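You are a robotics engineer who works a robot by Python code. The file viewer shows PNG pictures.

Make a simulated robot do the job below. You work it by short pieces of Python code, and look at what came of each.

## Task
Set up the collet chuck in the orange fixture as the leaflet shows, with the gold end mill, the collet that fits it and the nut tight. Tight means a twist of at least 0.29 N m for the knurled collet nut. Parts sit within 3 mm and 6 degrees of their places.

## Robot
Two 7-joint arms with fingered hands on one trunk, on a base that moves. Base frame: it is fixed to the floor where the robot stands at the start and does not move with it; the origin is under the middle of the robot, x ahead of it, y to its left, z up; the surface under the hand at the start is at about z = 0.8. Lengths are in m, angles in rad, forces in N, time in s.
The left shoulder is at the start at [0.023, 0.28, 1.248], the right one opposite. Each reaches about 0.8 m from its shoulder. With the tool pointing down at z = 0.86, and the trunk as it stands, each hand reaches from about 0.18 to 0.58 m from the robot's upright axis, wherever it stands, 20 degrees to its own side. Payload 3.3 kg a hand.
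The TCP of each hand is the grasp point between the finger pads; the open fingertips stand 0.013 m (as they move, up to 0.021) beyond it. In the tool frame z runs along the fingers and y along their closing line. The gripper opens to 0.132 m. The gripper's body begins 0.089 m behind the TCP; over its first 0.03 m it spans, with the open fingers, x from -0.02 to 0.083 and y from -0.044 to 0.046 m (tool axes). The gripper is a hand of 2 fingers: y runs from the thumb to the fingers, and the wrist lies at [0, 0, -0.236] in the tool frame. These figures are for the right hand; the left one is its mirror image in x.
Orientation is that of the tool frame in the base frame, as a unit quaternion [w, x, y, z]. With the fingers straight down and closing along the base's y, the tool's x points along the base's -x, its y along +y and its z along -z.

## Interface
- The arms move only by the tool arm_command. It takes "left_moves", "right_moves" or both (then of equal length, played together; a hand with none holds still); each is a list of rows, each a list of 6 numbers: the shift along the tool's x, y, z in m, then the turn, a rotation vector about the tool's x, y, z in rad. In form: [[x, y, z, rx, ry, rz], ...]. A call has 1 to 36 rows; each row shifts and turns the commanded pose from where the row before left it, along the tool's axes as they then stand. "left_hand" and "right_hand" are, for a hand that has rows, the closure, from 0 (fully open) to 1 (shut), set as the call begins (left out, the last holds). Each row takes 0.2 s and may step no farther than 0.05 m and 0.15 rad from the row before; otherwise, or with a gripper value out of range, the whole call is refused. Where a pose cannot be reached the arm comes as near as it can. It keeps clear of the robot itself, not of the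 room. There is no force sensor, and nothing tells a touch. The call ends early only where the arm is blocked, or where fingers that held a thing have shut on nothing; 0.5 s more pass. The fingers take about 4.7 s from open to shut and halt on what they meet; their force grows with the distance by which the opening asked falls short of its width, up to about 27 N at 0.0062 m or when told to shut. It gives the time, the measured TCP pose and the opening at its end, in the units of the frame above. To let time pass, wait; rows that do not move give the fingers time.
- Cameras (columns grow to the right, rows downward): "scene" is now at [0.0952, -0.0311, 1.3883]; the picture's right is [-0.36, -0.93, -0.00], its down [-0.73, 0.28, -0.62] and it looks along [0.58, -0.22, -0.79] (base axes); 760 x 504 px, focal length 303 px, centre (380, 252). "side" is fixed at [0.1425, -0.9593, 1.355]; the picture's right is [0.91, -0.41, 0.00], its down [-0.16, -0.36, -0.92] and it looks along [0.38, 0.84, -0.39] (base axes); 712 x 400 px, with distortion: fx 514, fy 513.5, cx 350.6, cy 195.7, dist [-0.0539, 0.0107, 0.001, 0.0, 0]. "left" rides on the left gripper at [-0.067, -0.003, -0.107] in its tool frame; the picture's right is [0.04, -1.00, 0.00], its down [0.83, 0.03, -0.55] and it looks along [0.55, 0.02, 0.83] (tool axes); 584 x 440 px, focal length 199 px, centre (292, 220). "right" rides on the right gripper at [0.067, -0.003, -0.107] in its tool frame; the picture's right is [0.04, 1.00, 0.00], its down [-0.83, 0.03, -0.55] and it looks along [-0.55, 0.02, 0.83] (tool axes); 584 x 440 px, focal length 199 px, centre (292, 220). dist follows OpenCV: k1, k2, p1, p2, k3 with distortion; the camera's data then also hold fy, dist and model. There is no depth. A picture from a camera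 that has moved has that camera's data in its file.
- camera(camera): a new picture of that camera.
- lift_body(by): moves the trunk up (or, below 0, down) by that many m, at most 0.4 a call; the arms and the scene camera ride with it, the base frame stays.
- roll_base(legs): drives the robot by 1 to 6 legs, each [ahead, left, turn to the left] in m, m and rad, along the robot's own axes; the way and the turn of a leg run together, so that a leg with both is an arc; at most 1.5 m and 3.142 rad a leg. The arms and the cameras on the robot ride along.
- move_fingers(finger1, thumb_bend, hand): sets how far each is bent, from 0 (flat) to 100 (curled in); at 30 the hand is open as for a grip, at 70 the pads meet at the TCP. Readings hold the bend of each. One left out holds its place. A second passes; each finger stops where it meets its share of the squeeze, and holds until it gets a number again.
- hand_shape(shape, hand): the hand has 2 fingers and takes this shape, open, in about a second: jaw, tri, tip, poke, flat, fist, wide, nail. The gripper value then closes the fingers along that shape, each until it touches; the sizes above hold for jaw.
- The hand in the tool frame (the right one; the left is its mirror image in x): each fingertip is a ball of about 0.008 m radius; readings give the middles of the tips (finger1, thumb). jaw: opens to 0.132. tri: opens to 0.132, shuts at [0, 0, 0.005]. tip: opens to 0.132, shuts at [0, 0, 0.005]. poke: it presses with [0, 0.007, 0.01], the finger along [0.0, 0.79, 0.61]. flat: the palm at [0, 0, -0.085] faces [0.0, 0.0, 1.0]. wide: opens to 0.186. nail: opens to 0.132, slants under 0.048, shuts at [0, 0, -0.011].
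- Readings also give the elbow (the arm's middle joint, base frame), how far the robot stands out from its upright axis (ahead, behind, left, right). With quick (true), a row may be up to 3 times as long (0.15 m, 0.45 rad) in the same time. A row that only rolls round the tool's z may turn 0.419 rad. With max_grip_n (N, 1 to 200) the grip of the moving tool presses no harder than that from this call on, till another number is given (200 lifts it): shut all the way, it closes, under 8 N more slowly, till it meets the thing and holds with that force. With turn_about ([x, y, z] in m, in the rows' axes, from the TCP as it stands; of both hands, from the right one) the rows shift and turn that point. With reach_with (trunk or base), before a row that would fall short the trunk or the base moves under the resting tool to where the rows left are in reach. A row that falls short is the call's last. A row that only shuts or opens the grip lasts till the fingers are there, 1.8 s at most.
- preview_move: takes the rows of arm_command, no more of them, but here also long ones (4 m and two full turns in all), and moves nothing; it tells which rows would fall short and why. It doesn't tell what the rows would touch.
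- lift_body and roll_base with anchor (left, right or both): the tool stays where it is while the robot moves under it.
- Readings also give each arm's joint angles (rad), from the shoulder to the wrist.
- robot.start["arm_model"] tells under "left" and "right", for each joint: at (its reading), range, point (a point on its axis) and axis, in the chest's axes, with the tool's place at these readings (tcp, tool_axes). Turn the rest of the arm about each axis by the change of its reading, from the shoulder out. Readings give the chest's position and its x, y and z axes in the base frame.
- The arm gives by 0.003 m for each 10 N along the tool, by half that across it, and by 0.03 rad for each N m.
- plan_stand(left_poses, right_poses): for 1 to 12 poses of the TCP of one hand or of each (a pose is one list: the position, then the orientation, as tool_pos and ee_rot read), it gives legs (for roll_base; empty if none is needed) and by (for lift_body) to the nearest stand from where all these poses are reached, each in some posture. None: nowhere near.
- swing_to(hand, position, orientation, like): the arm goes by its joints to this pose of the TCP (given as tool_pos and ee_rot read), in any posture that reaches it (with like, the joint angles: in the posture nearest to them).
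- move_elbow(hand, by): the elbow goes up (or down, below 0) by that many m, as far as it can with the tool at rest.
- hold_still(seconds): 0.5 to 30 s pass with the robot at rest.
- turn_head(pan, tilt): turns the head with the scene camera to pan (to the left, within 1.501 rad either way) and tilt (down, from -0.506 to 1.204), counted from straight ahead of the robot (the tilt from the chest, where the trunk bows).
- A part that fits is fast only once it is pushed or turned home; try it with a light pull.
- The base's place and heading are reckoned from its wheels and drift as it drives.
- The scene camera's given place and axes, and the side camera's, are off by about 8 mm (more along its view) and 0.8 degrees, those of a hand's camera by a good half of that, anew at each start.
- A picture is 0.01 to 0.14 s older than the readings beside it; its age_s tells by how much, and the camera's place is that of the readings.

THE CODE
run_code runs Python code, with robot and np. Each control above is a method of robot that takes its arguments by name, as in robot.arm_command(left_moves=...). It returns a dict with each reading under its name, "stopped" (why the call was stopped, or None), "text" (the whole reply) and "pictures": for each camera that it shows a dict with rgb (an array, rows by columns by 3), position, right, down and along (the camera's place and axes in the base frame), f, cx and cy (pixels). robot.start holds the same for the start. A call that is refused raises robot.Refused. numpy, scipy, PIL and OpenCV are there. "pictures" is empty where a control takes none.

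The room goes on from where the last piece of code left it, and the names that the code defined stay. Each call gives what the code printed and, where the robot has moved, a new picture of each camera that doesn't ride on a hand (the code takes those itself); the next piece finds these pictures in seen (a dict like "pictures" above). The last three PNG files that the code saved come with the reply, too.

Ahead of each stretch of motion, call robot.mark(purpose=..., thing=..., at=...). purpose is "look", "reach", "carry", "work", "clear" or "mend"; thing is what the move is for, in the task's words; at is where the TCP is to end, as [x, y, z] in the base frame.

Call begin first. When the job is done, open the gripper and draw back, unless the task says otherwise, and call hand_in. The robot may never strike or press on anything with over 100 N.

Request:
begin()

```text
The code runs in /workdir/runs/start0.
clock: 0.0
left_tool_pos: [0.3468, 0.0091, 1.188]
left_ee_rot: [-0.001, 0.0, 1.0, 0.001]
left_gripper_width: 0.132
left_shape: jaw
left_bend: [30.0, 30.0]
left_fingertips: [[-0.0003, 0.0736, 0.0055], [-0.0002, -0.0756, 0.0045]]
left_joint angles: [2.608, -0.232, -2.107, 1.346, -0.969, 1.134, -1.48]
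left_elbow: [0.1795, 0.1892, 1.4774]
right_tool_pos: [0.3345, -0.2375, 1.1806]
right_ee_rot: [0.0, -0.001, 1.0, 0.001]
right_gripper_width: 0.1321
right_shape: jaw
right_bend: [30.0, 30.0]
right_fingertips: [[0.0002, 0.0736, 0.0053], [-0.0001, -0.0738, 0.0045]]
right_joint angles: [2.539, 0.494, -1.953, 1.869, -1.461, 0.813, 1.257]
right_elbow: [0.1871, -0.3949, 1.4619]
trunk travel left (down, up): [-0.529, 0.232]
robot x, y, heading: [0.0027, -0.0007, -0.002]
stands out: [0.438, 0.28, 0.341, 0.464]
chest position: [0.0063, -0.0018, 1.2466]
chest axes: [[0.9999, 0.0, -0.0171], [0.0, 1.0, 0.0013], [0.0171, -0.0013, 0.9999]]
head pan, tilt: [-0.367, 0.902]
at 0 s; pictures: scene, side
```

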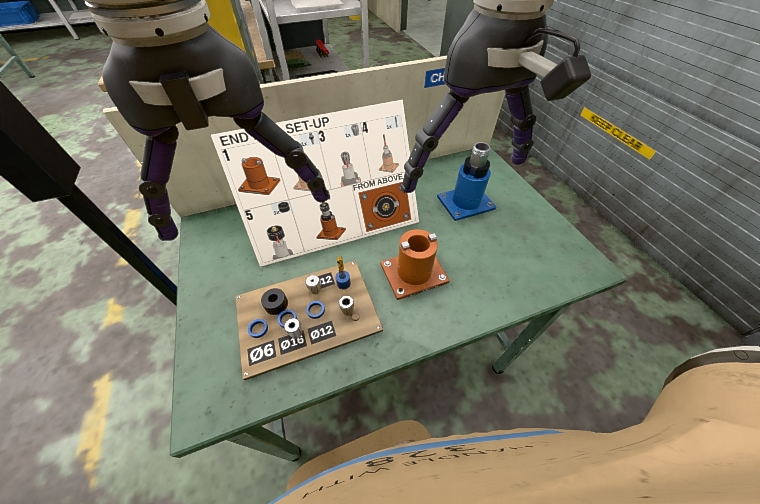

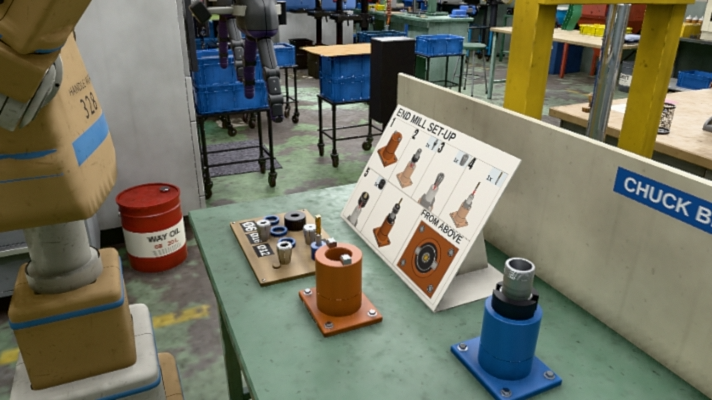

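```python
from PIL import Image
import cv2, json
print(robot.start.keys())
for k,v in robot.start.items():
    if k not in ('pictures','text'): print(k, v)
pics={}
for c in ['scene','side','left','right']:
    r=robot.camera(camera=c)
    p=r['pictures'][c]
    pics[c]=p
    print(c,{k:v for k,v in p.items() if k!='rgb'})
    Image.fromarray(p['rgb']).save(f'{c}0.png')
def crop(p,x0,y0,x1,y1,s,name):
    im=p['rgb'] if isinstance(p,dict) else p
    Image.fromarray(im[y0:y1,x0:x1]).resize(((x1-x0)*s,(y1-y0)*s),Image.BICUBIC).save(name)
crop(pics['scene'],200,90,440,280,5,'a.png')
```

```text
dict_keys(['stopped', 'text', 'clock', 'left_tool_pos', 'left_ee_rot', 'left_gripper_width', 'left_shape', 'left_bend', 'left_fingertips', 'left_joint angles', 'left_elbow', 'right_tool_pos', 'right_ee_rot', 'right_gripper_width', 'right_shape', 'right_bend', 'right_fingertips', 'right_joint angles', 'right_elbow', 'trunk travel left (down, up)', 'robot x, y, heading', 'stands out', 'chest position', 'chest axes', 'head pan, tilt', 'pictures', 'arm_model'])
stopped None
clock 0.0
left_tool_pos [0.3468, 0.0091, 1.188]
left_ee_rot [-0.001, 0.0, 1.0, 0.001]
left_gripper_width 0.132
left_shape jaw
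left_bend [30.0, 30.0]
left_fingertips [[-0.0003, 0.0736, 0.0055], [-0.0002, -0.0756, 0.0045]]
left_joint angles [2.608, -0.232, -2.107, 1.346, -0.969, 1.134, -1.48]
left_elbow [0.1795, 0.1892, 1.4774]
right_tool_pos [0.3345, -0.2375, 1.1806]
right_ee_rot [0.0, -0.001, 1.0, 0.001]
right_gripper_width 0.1321
right_shape jaw
right_bend [30.0, 30.0]
right_fingertips [[0.0002, 0.0736, 0.0053], [-0.0001, -0.0738, 0.0045]]
right_joint angles [2.539, 0.494, -1.953, 1.869, -1.461, 0.813, 1.257]
right_elbow [0.1871, -0.3949, 1.4619]
trunk travel left (down, up) [-0.529, 0.232]
robot x, y, heading [0.0027, -0.0007, -0.002]
stands out [0.438, 0.28, 0.341, 0.464]
chest position [0.0063, -0.0018, 1.2466]
chest axes [[0.9999, 0.0, -0.0171], [0.0, 1.0, 0.0013], [0.0171, -0.0013, 0.9999]]
head pan, tilt [-0.367, 0.902]
arm_model {'left': {'at': [2.60805, -0.23283, -2.10749, 1.34547, -0.96779, 1.13411, -1.48074], 'range': [[-1.15192, 2.96706], [-0.40143, 2.56563], [-2.56563, 2.56563], [0.03491, 2.51327], [-1.46608, 1.46608], [-2.00713, 2.00713], [-3.00197, 3.00197]], 'point': [[0.0161, 0.2158, 0.0006], [0.0161, 0.2818, 0.0006], [0.0591, 0.2618, 0.0739], [0.1691, 0.1913, 0.2329], [0.268, 0.0186, 0.2132], [0.3325, 0.0127, 0.1845], [0.3335, 0.0127, 0.1295]], 'axis': [[0.0, -1.0, 0.0013], [-0.8626, 0.0007, 0.5059], [-0.4923, 0.2296, -0.8396], [0.801, 0.497, -0.3337], [-0.4037, 0.0369, -0.9141], [0.0902, 0.9959, 0.0003], [-0.0193, 0.0014, 0.9998]], 'slides': [False, False, False, False, False, False, False], 'tcp': [0.337, 0.0124, -0.0518], 'tool_axes': [[-0.9998, 0.0002, -0.0193], [0.0002, 1.0, -0.0014], [0.0193, -0.0014, -0.9998]]}, 'right': {'at': [2.53893, 0.4948, -1.95302, 1.87012, -1.46032, 0.81332, 1.25664], 'range': [[-1.15192, 2.96706], [-0.40143, 2.56563], [-2.56563, 2.56563], [0.03491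, 2.51327], [-1.46608, 1.46608], [-2.00713, 2.00713], [-3.00197, 3.00197]], 'point': [[0.0161, -0.2126, 0.0012], [0.0161, -0.2786, 0.0013], [0.0594, -0.32, 0.0648], [0.1764, -0.3935, 0.2173], [0.2708, -0.2173, 0.2246], [0.3207, -0.2332, 0.177], [0.3218, -0.2333, 0.122]], 'axis': [[0.0, -1.0, 0.0013], [0.8256, -0.0007, -0.5643], [0.4966, -0.4739, 0.7272], [-0.6661, 0.3291, 0.6694], [0.6387, -0.212, 0.7397], [0.3095, 0.9509, 0.0053], [0.0201, -0.001, -0.9998]], 'slides': [False, False, False, False, False, False, False], 'tcp': [0.3254, -0.2335, -0.0593], 'tool_axes': [[-0.9998, 0.0006, -0.0201], [0.0006, 1.0, -0.001], [0.0201, -0.001, -0.9998]]}}
scene {'position': array([ 0.0952, -0.0311,  1.3883]), 'right': array([-3.578e-01, -9.338e-01, -1.000e-04]), 'down': array([-0.735 ,  0.2817, -0.6168]), 'along': array([ 0.576 , -0.2207, -0.7871]), 'f': 303.0, 'cx': 380.0, 'cy': 252.0, 'age_s': 0.023}
side {'position': array([ 0.1425, -0.9593,  1.355 ]), 'right': array([ 0.913, -0.408,  0.   ]), 'down': array([-0.1609, -0.36  , -0.919 ]), 'along': array([ 0.375 ,  0.839 , -0.3944]), 'f': 514.0, 'cx': 350.6, 'cy': 195.7, 'fy': 513.5, 'dist': array([-0.0539,  0.0107,  0.001 ,  0.    ,  0.    ]), 'model': 'radial', 'age_s': 0.044}
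left {'position': array([0.4139, 0.006 , 1.2944]), 'right': array([-4.060e-02, -9.992e-01, -7.000e-04]), 'down': array([-0.8323,  0.0334,  0.5533]), 'along': array([-0.5528,  0.0231, -0.833 ]), 'f': 199.1, 'cx': 292.0, 'cy': 220.0, 'age_s': 0.043}
right {'position': array([ 0.2681, -0.2403,  1.2879]), 'right': array([-4.010e-02,  9.992e-01,  3.000e-04]), 'down': array([0.8333, 0.0333, 0.5518]), 'along': array([ 0.5513,  0.0224, -0.834 ]), 'f': 199.1, 'cx': 292.0, 'cy': 220.0, 'age_s': 0.027}
at 0 s; pictures: left0.png, right0.png, a.png
```

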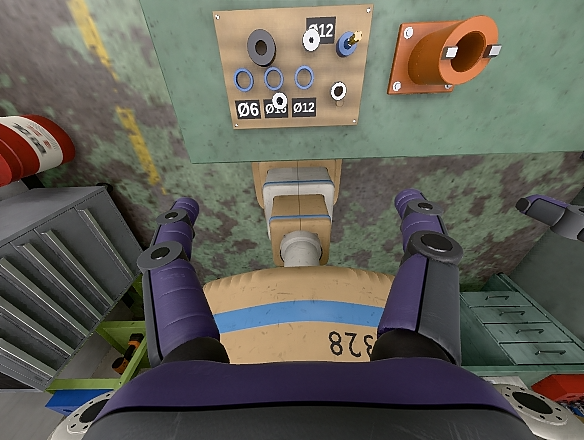

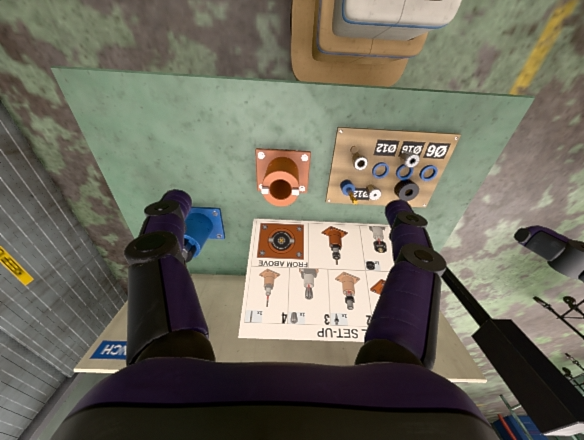

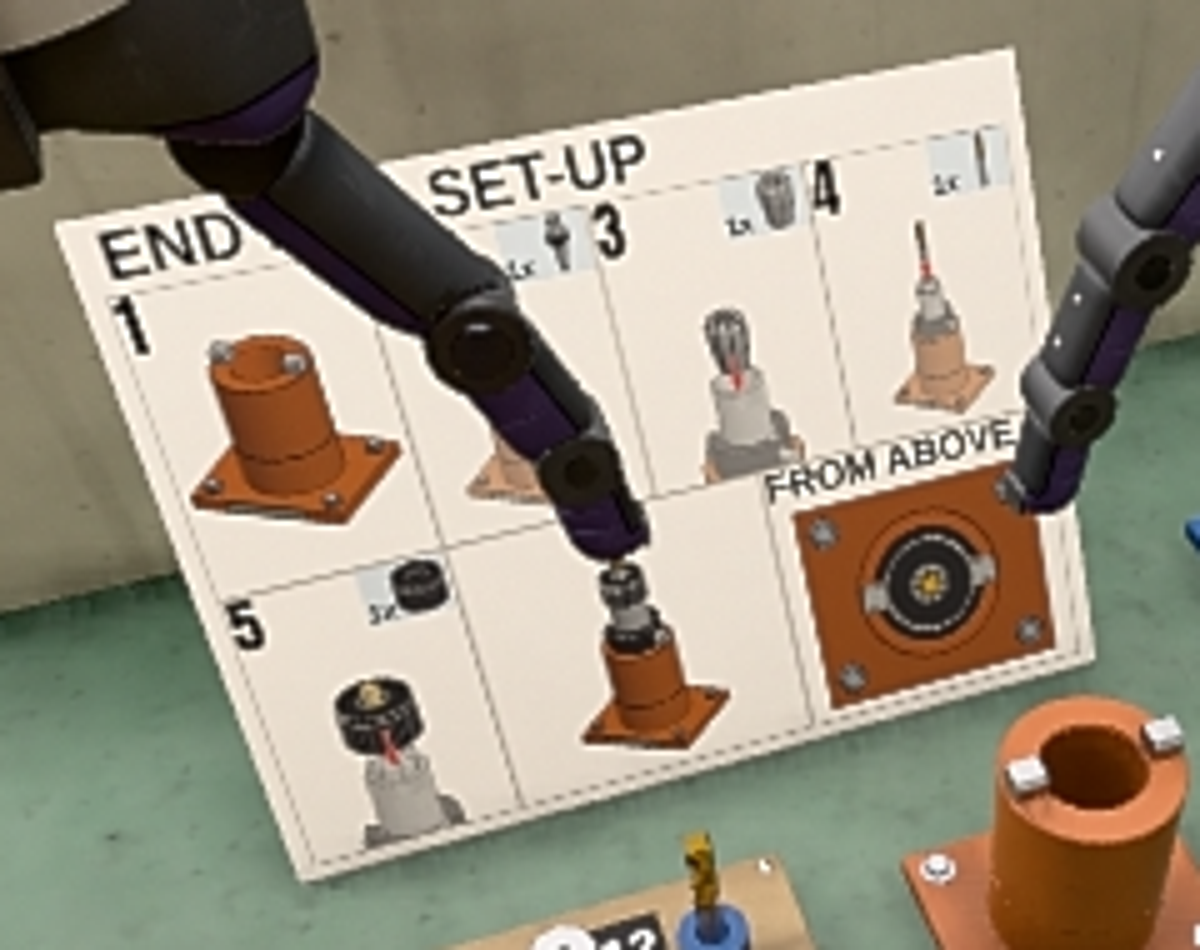

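```python
crop(pics['scene'],225,240,395,385,7,'a.png')
crop(pics['side'],220,190,400,345,6,'b.png')
crop(pics['left'],205,0,385,135,7,'c.png')
```

```text
at 0 s; pictures: a.png, b.png, c.png
```

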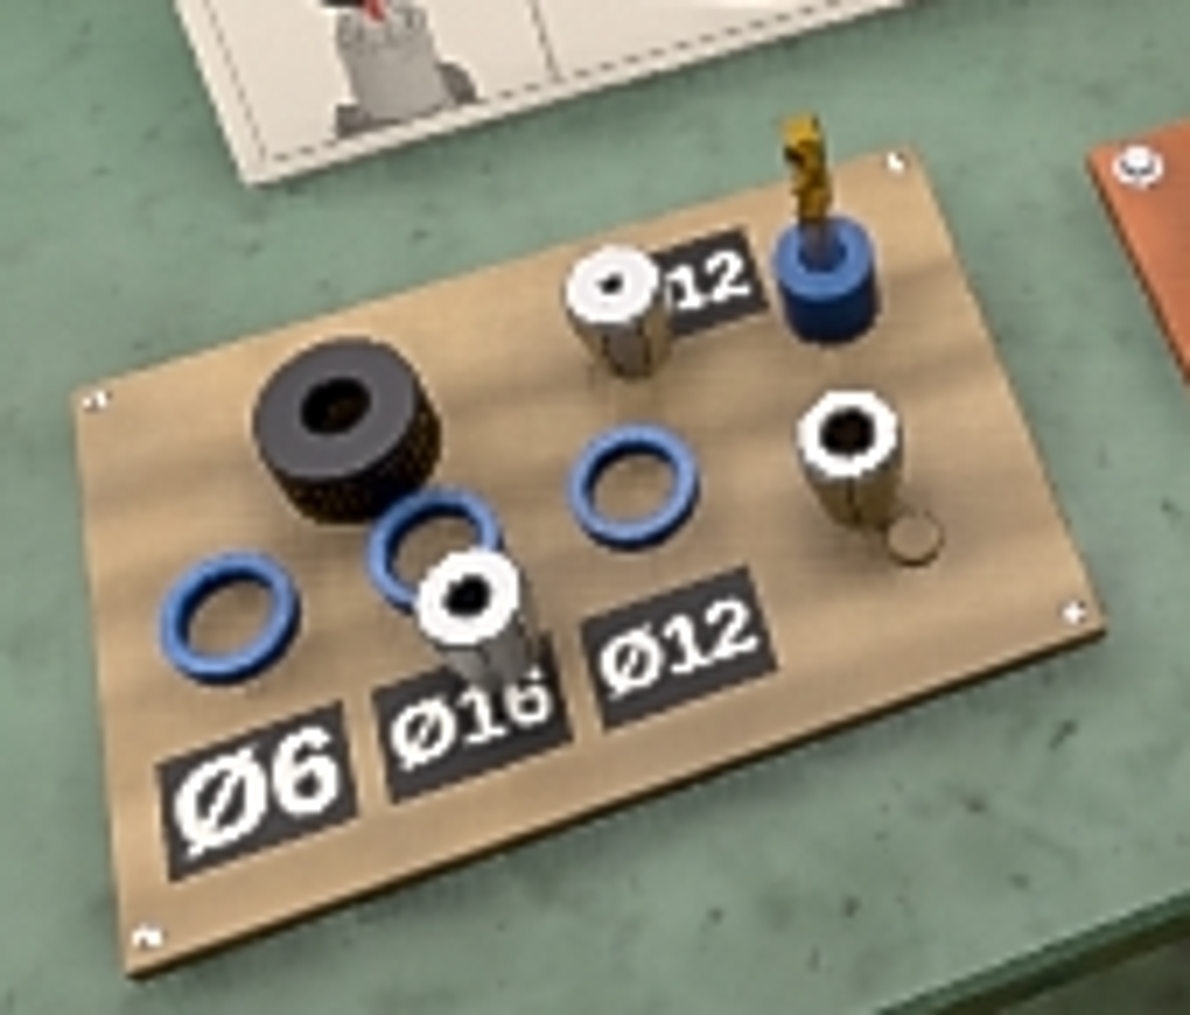

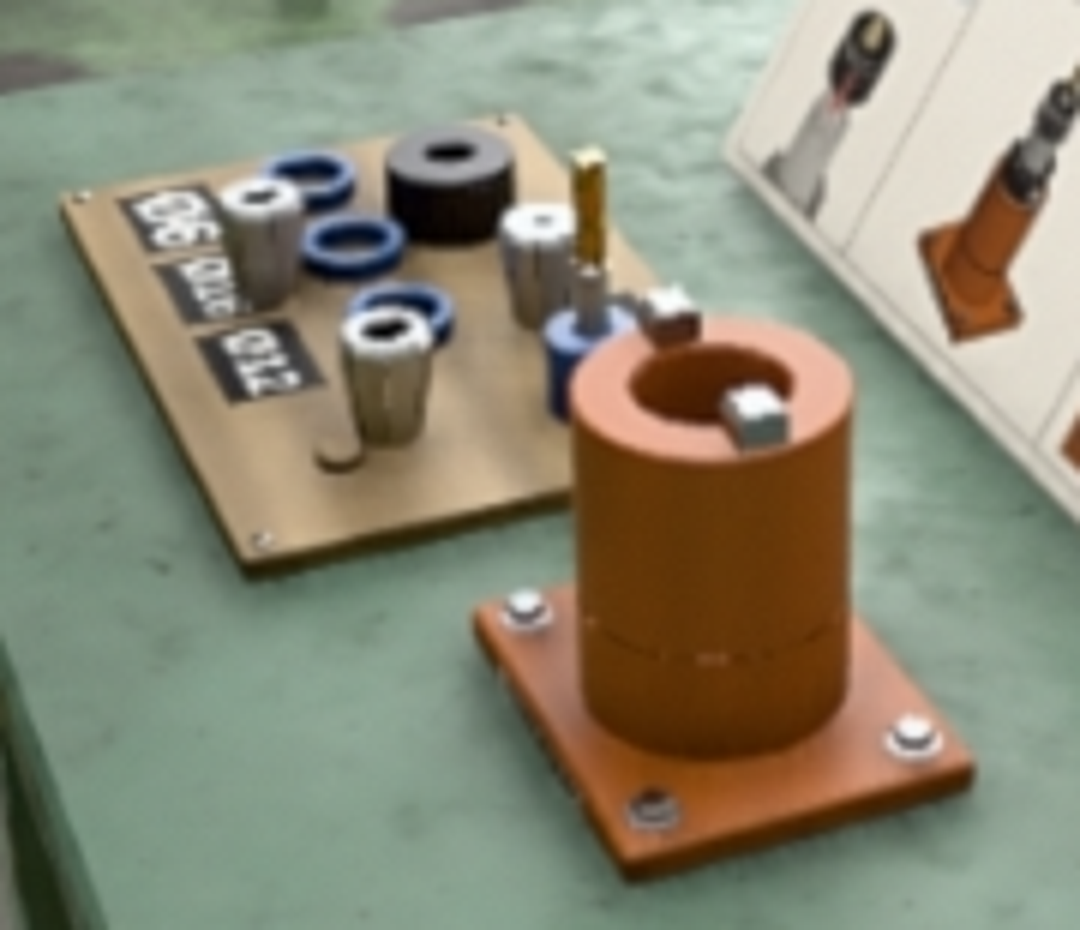

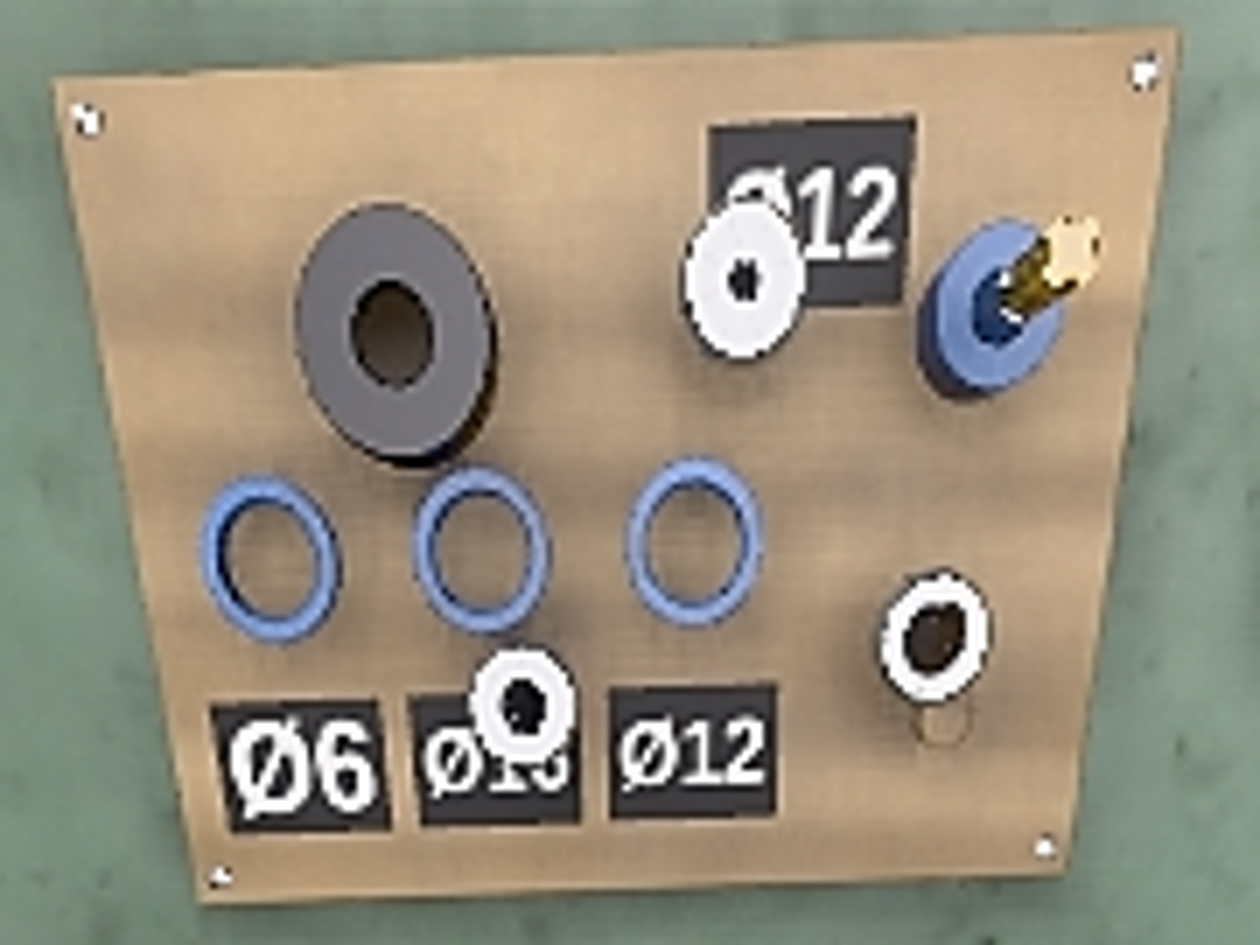

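```python
crop(pics['side'],330,95,530,320,5,'a.png')
crop(pics['side'],440,240,580,400,6,'b.png')
crop(pics['scene'],370,130,510,305,6,'c.png')
```

```text
at 0 s; pictures: a.png, b.png, c.png
```

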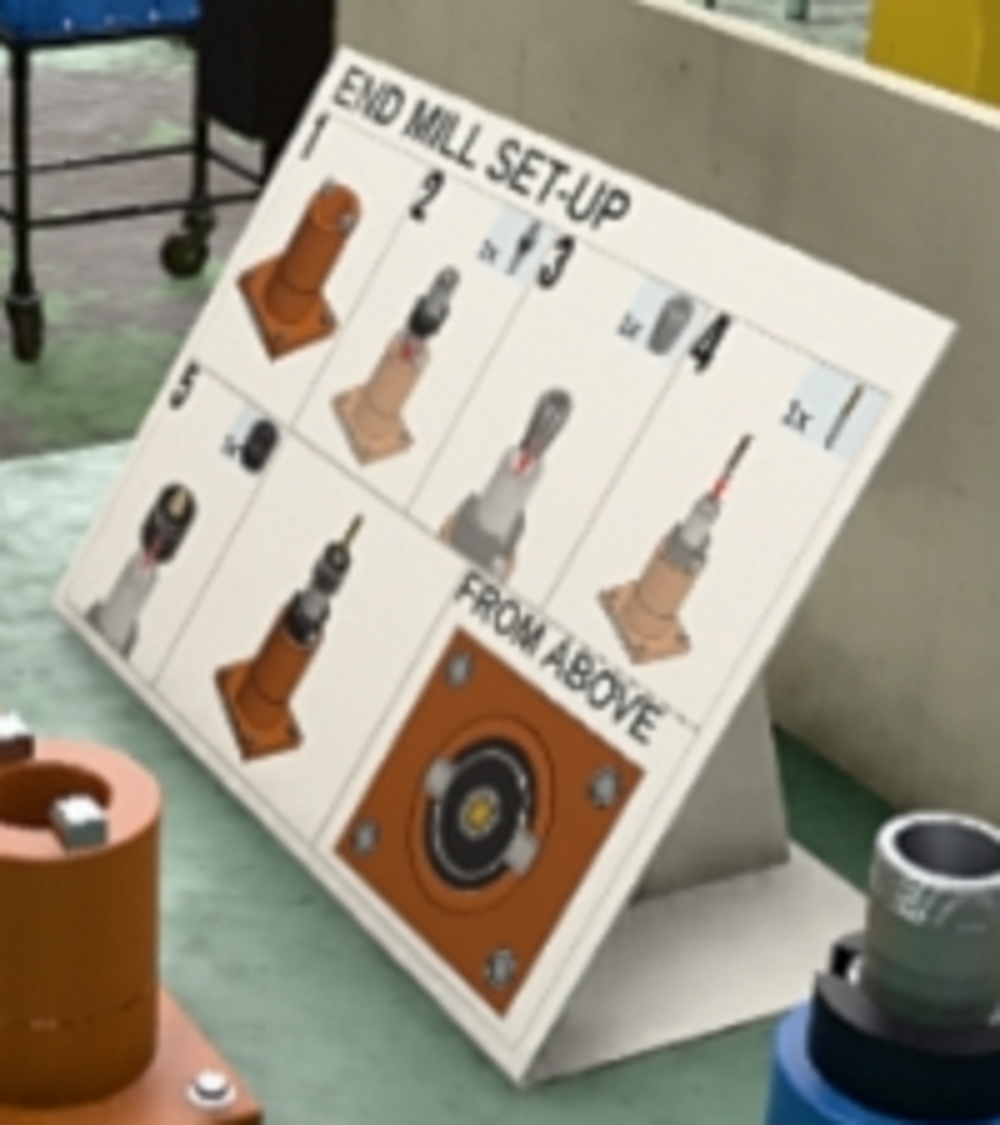

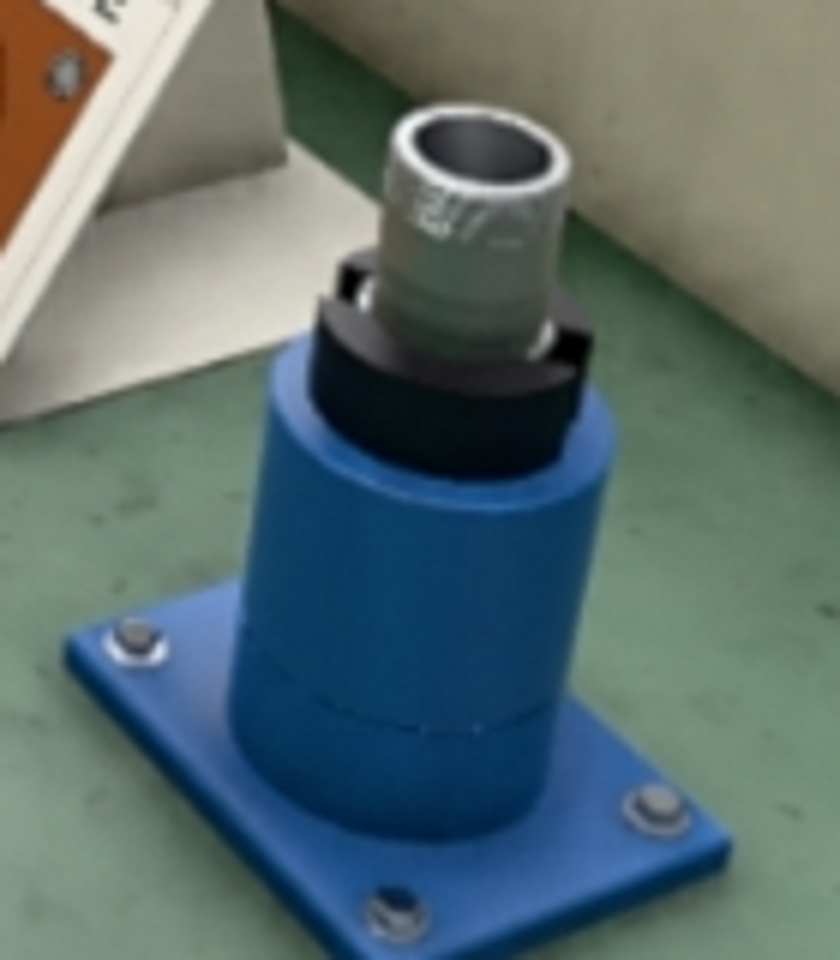

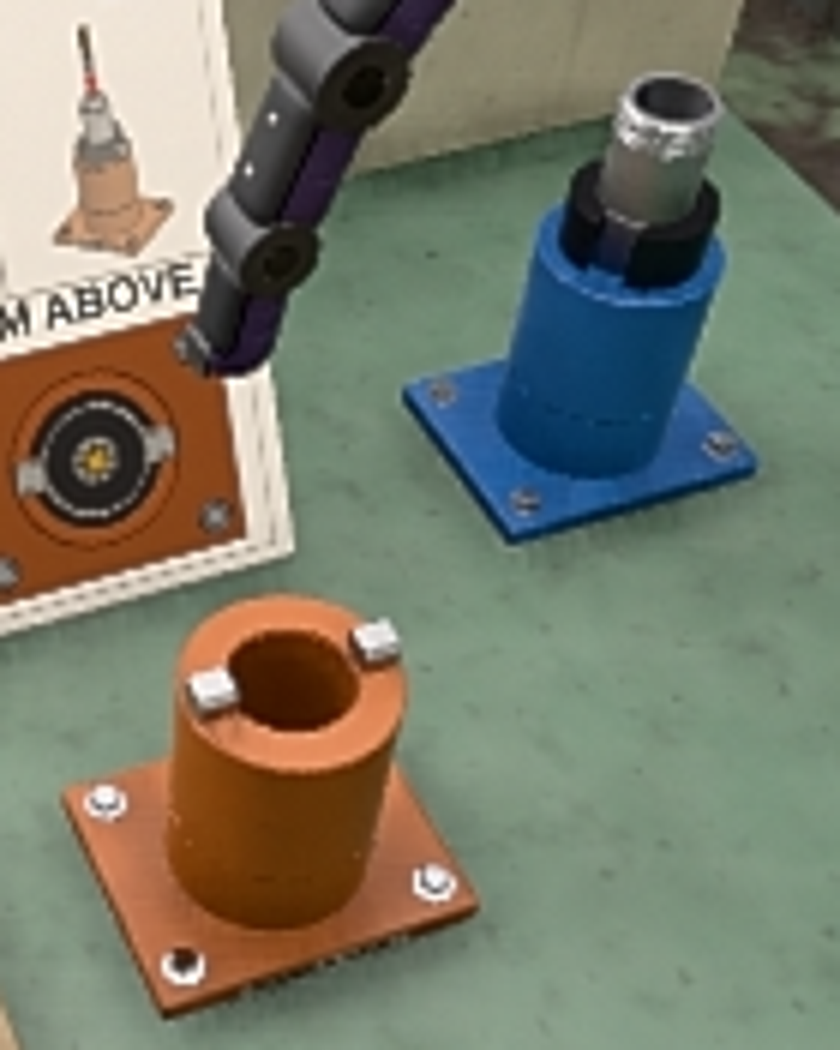

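```python
from PIL import ImageDraw
def gcrop(p,x0,y0,x1,y1,s,name,step=10,pts=None,gamma=1.0,lines=None):
    im=p['rgb'] if isinstance(p,dict) else p
    sub=im[y0:y1,x0:x1]
    if gamma!=1.0: sub=(255*(sub/255.)**gamma).astype(np.uint8)
    I=Image.fromarray(sub).resize(((x1-x0)*s,(y1-y0)*s),Image.BICUBIC)
    d=ImageDraw.Draw(I)
    # continuous coords: pixel i covers [i,i+1)
    if step:
        for x in range((x0//step+1)*step,x1,step):
            d.line([((x-x0)*s,0),((x-x0)*s,8)],fill=(255,255,0)); d.text(((x-x0)*s+2,8),str(x),fill=(255,255,0))
        for y in range((y0//step+1)*step,y1,step):
            d.line([(0,(y-y0)*s),(8,(y-y0)*s)],fill=(255,255,0)); d.text((10,(y-y0)*s-4),str(y),fill=(255,255,0))
    if pts is not None:
        for q in pts:
            u,v=(q[0]-x0)*s,(q[1]-y0)*s
            d.ellipse([u-1.2,v-1.2,u+1.2,v+1.2],fill=(255,0,0) if len(q)<3 else q[2])
    I.save(name)
gcrop(pics['right'],320,115,470,220,8,'a.png')
gcrop(pics['right'],170,135,330,270,8,'b.png')
gcrop(pics['left'],375,0,515,110,8,'c.png')
```

```text
at 0 s; pictures: a.png, b.png, c.png
```

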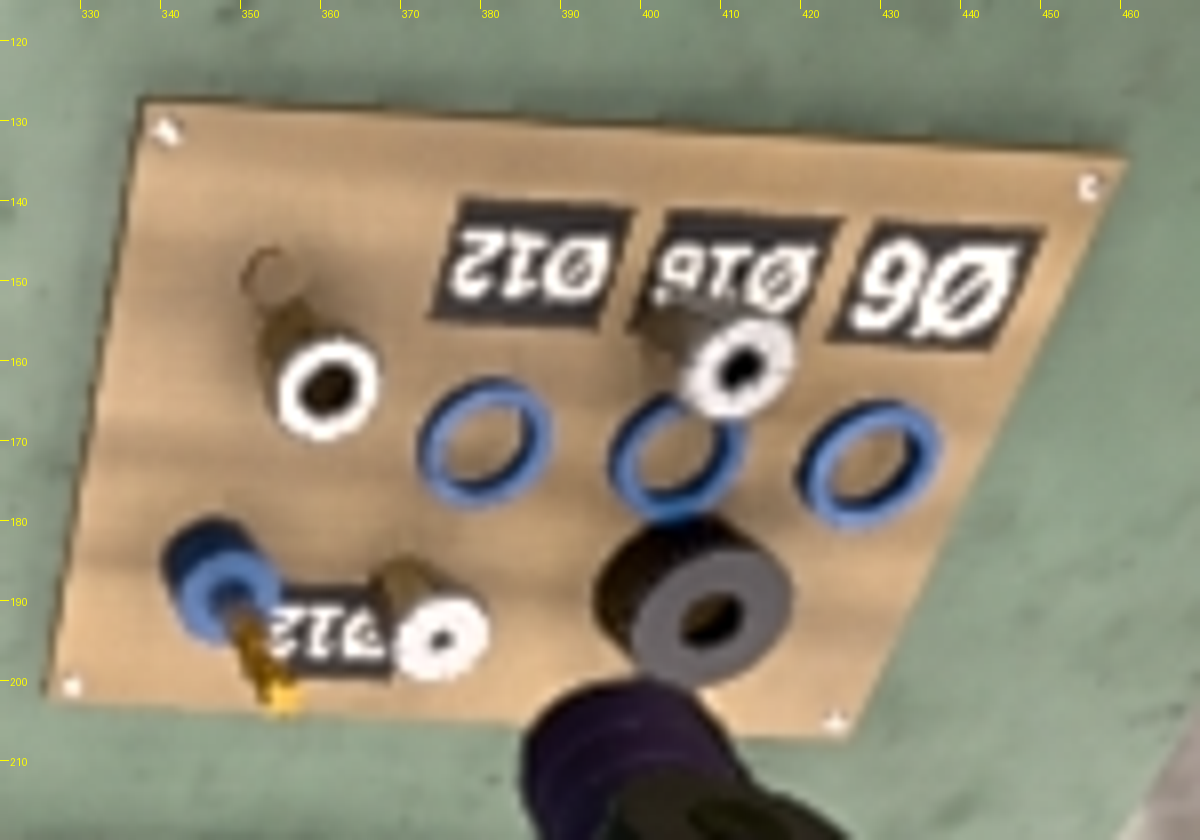

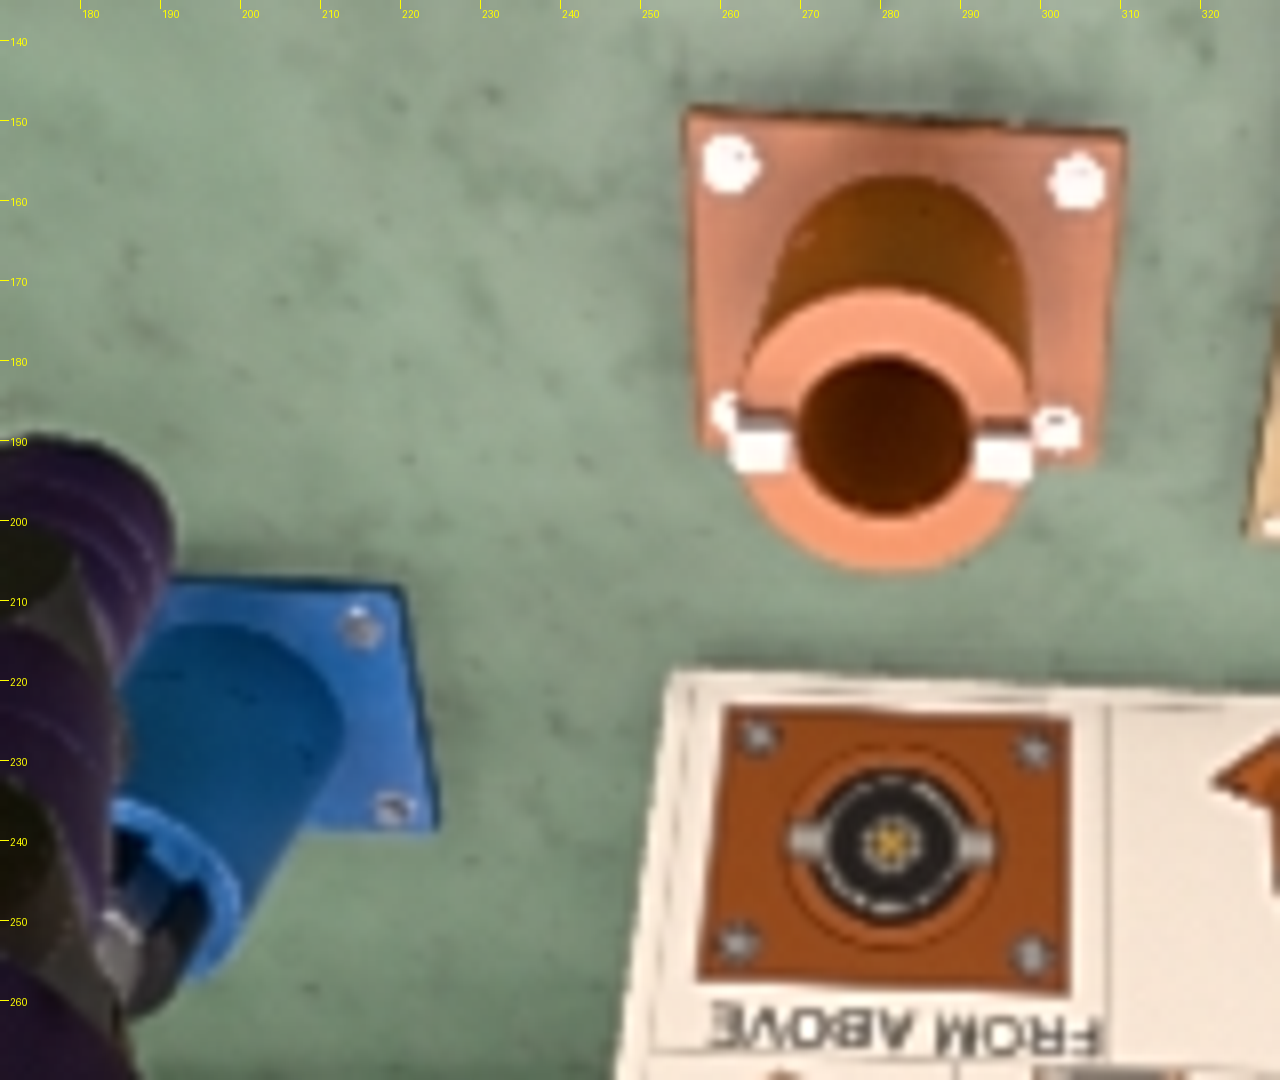

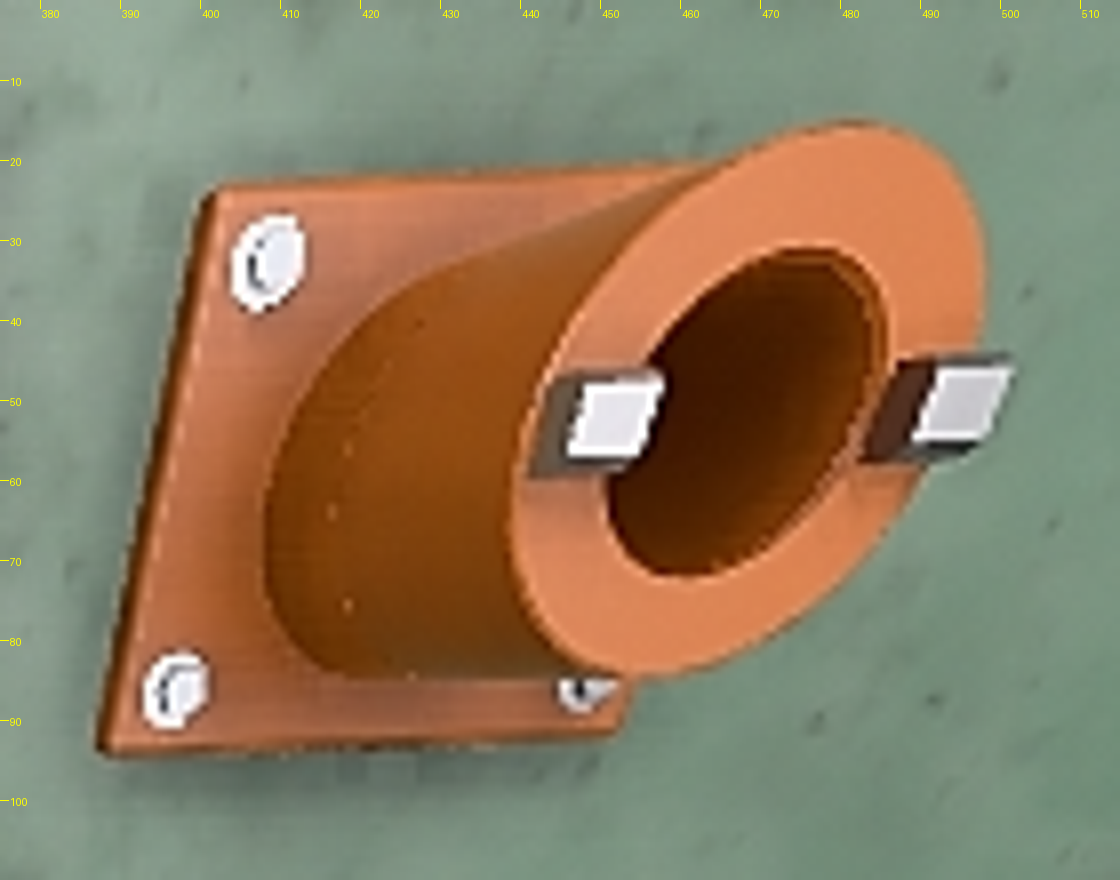

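```python
from scipy.spatial.transform import Rotation as Rot
from scipy.optimize import least_squares
np.set_printoptions(precision=4,suppress=True,linewidth=160)
def q2R(q): return Rot.from_quat([q[1],q[2],q[3],q[0]]).as_matrix()
def R2q(R):
    q=Rot.from_matrix(R).as_quat(); return [float(q[3]),float(q[0]),float(q[1]),float(q[2])]
def camR(p):
    M=np.array([p['right'],p['down'],p['along']]).T
    U,_,V=np.linalg.svd(M); return U@V
CORR={c:np.zeros(6) for c in ['scene','side','left','right']}
def campose(p,corr=None):
    c=CORR[p['cam']] if corr is None else corr
    R=camR(p)
    return np.array(p['position'])+R@c[:3], R@Rot.from_rotvec(c[3:]).as_matrix()
def proj(p,X,corr=None):
    C,R=campose(p,corr)
    Y=(np.atleast_2d(X)-C)@R
    x=Y[:,0]/Y[:,2]; y=Y[:,1]/Y[:,2]
    if 'dist' in p:
        k1,k2,p1,p2,k3=p['dist']; r2=x*x+y*y
        k=1+k1*r2+k2*r2*r2+k3*r2**3
        x,y=x*k+2*p1*x*y+p2*(r2+2*x*x), y*k+p1*(r2+2*y*y)+2*p2*x*y
    o=np.stack([p['f']*x+p['cx'],p.get('fy',p['f'])*y+p['cy']],1)
    return o[0] if np.ndim(X)==1 else o
def ray(p,uv,corr=None):
    C,R=campose(p,corr)
    x=(uv[0]-p['cx'])/p['f']; y=(uv[1]-p['cy'])/p.get('fy',p['f'])
    if 'dist' in p:
        x,y=cv2.undistortPoints(np.array([[[x,y]]],float),np.eye(3),np.array(p['dist'],float))[0,0]
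    d=R@np.array([x,y,1.]); return C,d/np.linalg.norm(d)
def onz(p,uv,z,corr=None):
    C,d=ray(p,uv,corr); return C+d*(z-C[2])/d[2]
for c in pics: pics[c]['cam']=c
V={c+'0':pics[c] for c in pics}
OBS=[]
def add(v,x0,y0,s,**k):
    for n,(u,w) in k.items(): OBS.append((v,n,np.array([x0+u/s,y0+w/s])))
add('scene0',225,240,7,sFL=(95,400),sFR=(897,160),sNR=(1074,611),sNL=(147,937),nut=(335,405),c6=(611,285),c16=(848,433),c12=(467,596),mill=(801,127),r6=(231,613),r12=(634,483))
add('scene0',370,130,6,kL=(212,688),kR=(374,638),fFL=(105,800),fNL=(184,963),fNR=(434,880),bore=(294,680),hold=(672,98),bFL=(442,391),bNL=(526,499),bNR=(721,443))
add('side0',220,190,6,sNL=(82,197),sFL=(502,121),sNR=(262,541),nut=(450,152),c6=(545,220),c12=(260,196),c16=(386,327),mill=(589,157),kL=(668,301),kR=(755,403),fNL=(525,606),fNR=(652,805),bore=(712,382),r6=(309,172))
add('side0',440,240,6,hold=(481,148),bNL=(135,638),bNR=(396,908))
add('left0',205,0,7,sFL=(87,119),sFR=(1144,72),sNR=(1045,848),sNL=(220,877),nut=(392,333),c6=(744,281),c16=(935,638),c12=(523,706),mill=(1070,251),r6=(269,558),r12=(695,541))
add('left0',375,0,8,kL=(615,415),kR=(962,403),fFL=(270,261),fNL=(177,690),bore=(745,416))
add('right0',320,115,8,sNR=(165,131),sNL=(1089,187),sFL=(836,722),sFR=(72,686),nut=(711,618),c6=(441,639),c16=(328,389),c12=(739,368),mill=(282,698),r6=(872,466),r12=(486,445))
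add('right0',170,135,8,kR=(760,452),kL=(1003,459),fNR=(730,164),fNL=(1077,182),fFL=(1056,428),bore=(885,438),bNL=(360,627),bFL=(393,807))
def tri(obs):
    A=np.zeros((3,3));b=np.zeros(3)
    for v,uv in obs:
        C,d=ray(V[v],uv); M=np.eye(3)-np.outer(d,d); A+=M;b+=M@C
    return np.linalg.solve(A,b)
cams=['scene','side','left','right']
SIG={'scene':np.array([.004,.004,.007,.008,.008,.008]),'side':np.array([.004,.004,.007,.008,.008,.008]),'left':np.array([.0025,.0025,.004,.005,.005,.005]),'right':np.array([.0025,.0025,.004,.005,.005,.005])}
def BA(verbose=True):
    global P
    names=sorted({n for _,n,_ in OBS if sum(o[1]==n for o in OBS)>1})
    X0=np.array([tri([(v,uv) for v,m,uv in OBS if m==n]) for n in names])
    ob=[o for o in OBS if o[1] in names]
    def res(x):
        cc={c:x[6*i:6*i+6] for i,c in enumerate(cams)}; X=x[24:].reshape(-1,3)
        r=[(proj(V[v],X[names.index(n)],cc[V[v]['cam']])-uv)/0.35 for v,n,uv in ob]
        r+=[cc[c]/SIG[c] for c in cams]
        return np.concatenate(r)
    s=least_squares(res,np.r_[np.concatenate([CORR[c] for c in cams]),X0.ravel()],loss='soft_l1')
    for i,c in enumerate(cams): CORR[c]=s.x[6*i:6*i+6]
    P={n:s.x[24:].reshape(-1,3)[i] for i,n in enumerate(names)}
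    cov=np.sqrt(np.diag(np.linalg.inv(s.jac.T@s.jac)))
    if verbose:
        for i,c in enumerate(cams): print(c,CORR[c],cov[6*i:6*i+6])
        for i,n in enumerate(names): print(n,P[n],cov[24+3*i:27+3*i])
        r=res(s.x)[:2*len(ob)].reshape(-1,2)*.35
        print('rms',np.sqrt((r**2).mean()),[(o[0],o[1],np.round(e,1)) for o,e in zip(ob,r) if np.linalg.norm(e)>0.7])
BA()
```

```text
scene [ 0.0039 -0.0049 -0.0035  0.0008  0.0021  0.0013] [0.0029 0.0035 0.0032 0.0047 0.0043 0.0039]
side [ 0.0023  0.0043  0.0042 -0.0105  0.0108  0.0003] [0.0035 0.0048 0.007  0.0051 0.0036 0.0044]
left [-0.0009  0.0009  0.0002 -0.0006 -0.0034  0.0004] [0.0024 0.0022 0.0025 0.004  0.0043 0.0036]
right [ 0.0008 -0.0003  0.0001 -0.0005 -0.004  -0.0047] [0.0021 0.0021 0.0025 0.0038 0.0041 0.0038]
bFL [ 0.6578 -0.4514  0.8028] [0.0082 0.0062 0.0097]
bNL [ 0.5757 -0.4494  0.8061] [0.0034 0.0038 0.0049]
bNR [ 0.5756 -0.5543  0.8058] [0.0035 0.0044 0.005 ]
bore [ 0.4463 -0.2583  0.9048] [0.0025 0.0026 0.004 ]
c12 [0.3927 0.0336 0.8406] [0.0027 0.003  0.005 ]
c16 [ 0.4037 -0.0802  0.8413] [0.0026 0.0026 0.0048]
c6 [ 0.4795 -0.0273  0.8409] [0.003  0.0027 0.005 ]
fFL [ 0.487  -0.2065  0.8056] [0.003  0.0028 0.0053]
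fNL [ 0.4061 -0.2054  0.8068] [0.0026 0.0027 0.0049]
fNR [ 0.4051 -0.3102  0.8064] [0.0026 0.003  0.0047]
hold [ 0.6166 -0.5014  0.9753] [0.0035 0.0039 0.0038]
kL [ 0.4463 -0.2271  0.9153] [0.0025 0.0025 0.004 ]
kR [ 0.4458 -0.2895  0.9151] [0.0025 0.0027 0.004 ]
mill [ 0.4731 -0.0924  0.8966] [0.0027 0.0024 0.0043]
nut [0.4747 0.0609 0.8298] [0.0031 0.0032 0.0053]
r12 [ 0.4289 -0.0165  0.8089] [0.0028 0.0029 0.0054]
r6 [0.43   0.1044 0.8101] [0.003  0.0036 0.0056]
sFL [0.523  0.1364 0.8015] [0.0036 0.0039 0.006 ]
sFR [ 0.5196 -0.1298  0.8035] [0.0032 0.0027 0.0056]
sNL [0.3476 0.1382 0.8009] [0.0028 0.0038 0.0057]
sNR [ 0.3447 -0.1285  0.801 ] [0.0025 0.0026 0.005 ]
rms 0.17742892901304913 []
at 0 s; pictures: none, as the robot has not moved
```

```python
def rect(p,ctr,half,n=400,gamma=1.0,circles=(),grid=0.005):
    # top view: image up=+x, image left=+y
    a=(np.arange(n)+.5)/n*2*half-half
    X=np.stack([ctr[0]-a[:,None]+0*a[None,:],ctr[1]-a[None,:]+0*a[:,None],np.full((n,n),ctr[2])],-1).reshape(-1,3)
    uv=proj(p,X).reshape(n,n,2).astype(np.float32)-.5
    im=cv2.remap(p['rgb'],uv[...,0],uv[...,1],cv2.INTER_CUBIC)
    if gamma!=1: im=(255*(im/255.)**gamma).astype(np.uint8)
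    I=Image.fromarray(im); d=ImageDraw.Draw(I); s=n/2/half
    for r in circles: d.ellipse([n/2-r*s,n/2-r*s,n/2+r*s,n/2+r*s],outline=(255,0,0))
    d.line([n/2-4,n/2,n/2+4,n/2],fill=(255,0,0)); d.line([n/2,n/2-4,n/2,n/2+4],fill=(255,0,0))
    k=int(half/grid)
    for i in range(-k,k+1):
        L=10 if i%2==0 else 5
        d.line([n/2+i*grid*s,0,n/2+i*grid*s,L],fill=(255,255,0)); d.line([0,n/2+i*grid*s,L,n/2+i*grid*s],fill=(255,255,0))
    return np.array(I)
def vrect(p,ctr,half,z0,z1,s=5000,gamma=1.0):
    # vertical plane through ctr facing the camera
    C,R=campose(p); d=np.array([ctr[0]-C[0],ctr[1]-C[1],0]); d/=np.linalg.norm(d); rt=np.array([d[1],-d[0],0])
    w=int(2*half*s);h=int((z1-z0)*s)
    a=(np.arange(w)+.5)/s-half; z=z1-(np.arange(h)+.5)/s
    X=np.array([ctr[0],ctr[1],0])+a[None,:,None]*rt+z[:,None,None]*np.array([0,0,1.])
    uv=proj(p,X.reshape(-1,3)).reshape(h,w,2).astype(np.float32)-.5
    im=cv2.remap(p['rgb'],uv[...,0],uv[...,1],cv2.INTER_CUBIC)
    if gamma!=1: im=(255*(im/255.)**gamma).astype(np.uint8)
    I=Image.fromarray(im); dd=ImageDraw.Draw(I)
    for zz in np.arange(np.ceil(z0*100)/100,z1,0.01):
        dd.line([0,(z1-zz)*s,8,(z1-zz)*s],fill=(255,255,0)); dd.text((10,(z1-zz)*s-5),f'{zz:.2f}',fill=(255,255,0)); dd.line([w/2-2,(z1-zz)*s,w/2+2,(z1-zz)*s],fill=(255,0,0))
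    for i in range(-int(half/.005),int(half/.005)+1): dd.line([w/2+i*.005*s,0,w/2+i*.005*s,10 if i%2==0 else 5],fill=(255,255,0))
    return np.array(I)
def tile(rows,name):
    rs=[]
    for r in rows:
        h=max(i.shape[0] for i in r); rs.append(np.hstack([np.pad(i,((0,h-i.shape[0]),(0,2),(0,0))) for i in r]))
    w=max(r.shape[1] for r in rs)
    Image.fromarray(np.vstack([np.pad(r,((0,2),(0,w-r.shape[1]),(0,0))) for r in rs])).save(name)
tile([[rect(V[v],P[n],0.03,300,circles=c) for n,c in [('c6',(.003,.015)),('c12',(.006,.015)),('c16',(.008,.015)),('nut',(.01,.0275)),('mill',(.006,))]] for v in ['scene0','left0','right0']],'a.png')
tile([[rect(V[v],P['bore'],0.05,500,circles=(.0225,.038)) for v in ['scene0','left0','right0']],[rect(V[v],P['hold']+[0,0,dz],0.05,500,gamma=.5,circles=(.02,.0315)) for v,dz in [('scene0',0),('scene0',-.048),('side0',-.048)]]],'b.png')
tile([[vrect(V['side0'],P['hold'],.05,.79,1.0,4500,.6),vrect(V['side0'],P['bore'],.05,.79,1.,4500),vrect(V['side0'],P['mill'],.02,.79,1.,4500),vrect(V['side0'],P['c12'],.02,.79,1.,4500),vrect(V['side0'],P['nut'],.035,.79,1.,4500,.6)]],'c.png')
```

```text
at 0 s; pictures: a.png, b.png, c.png
```

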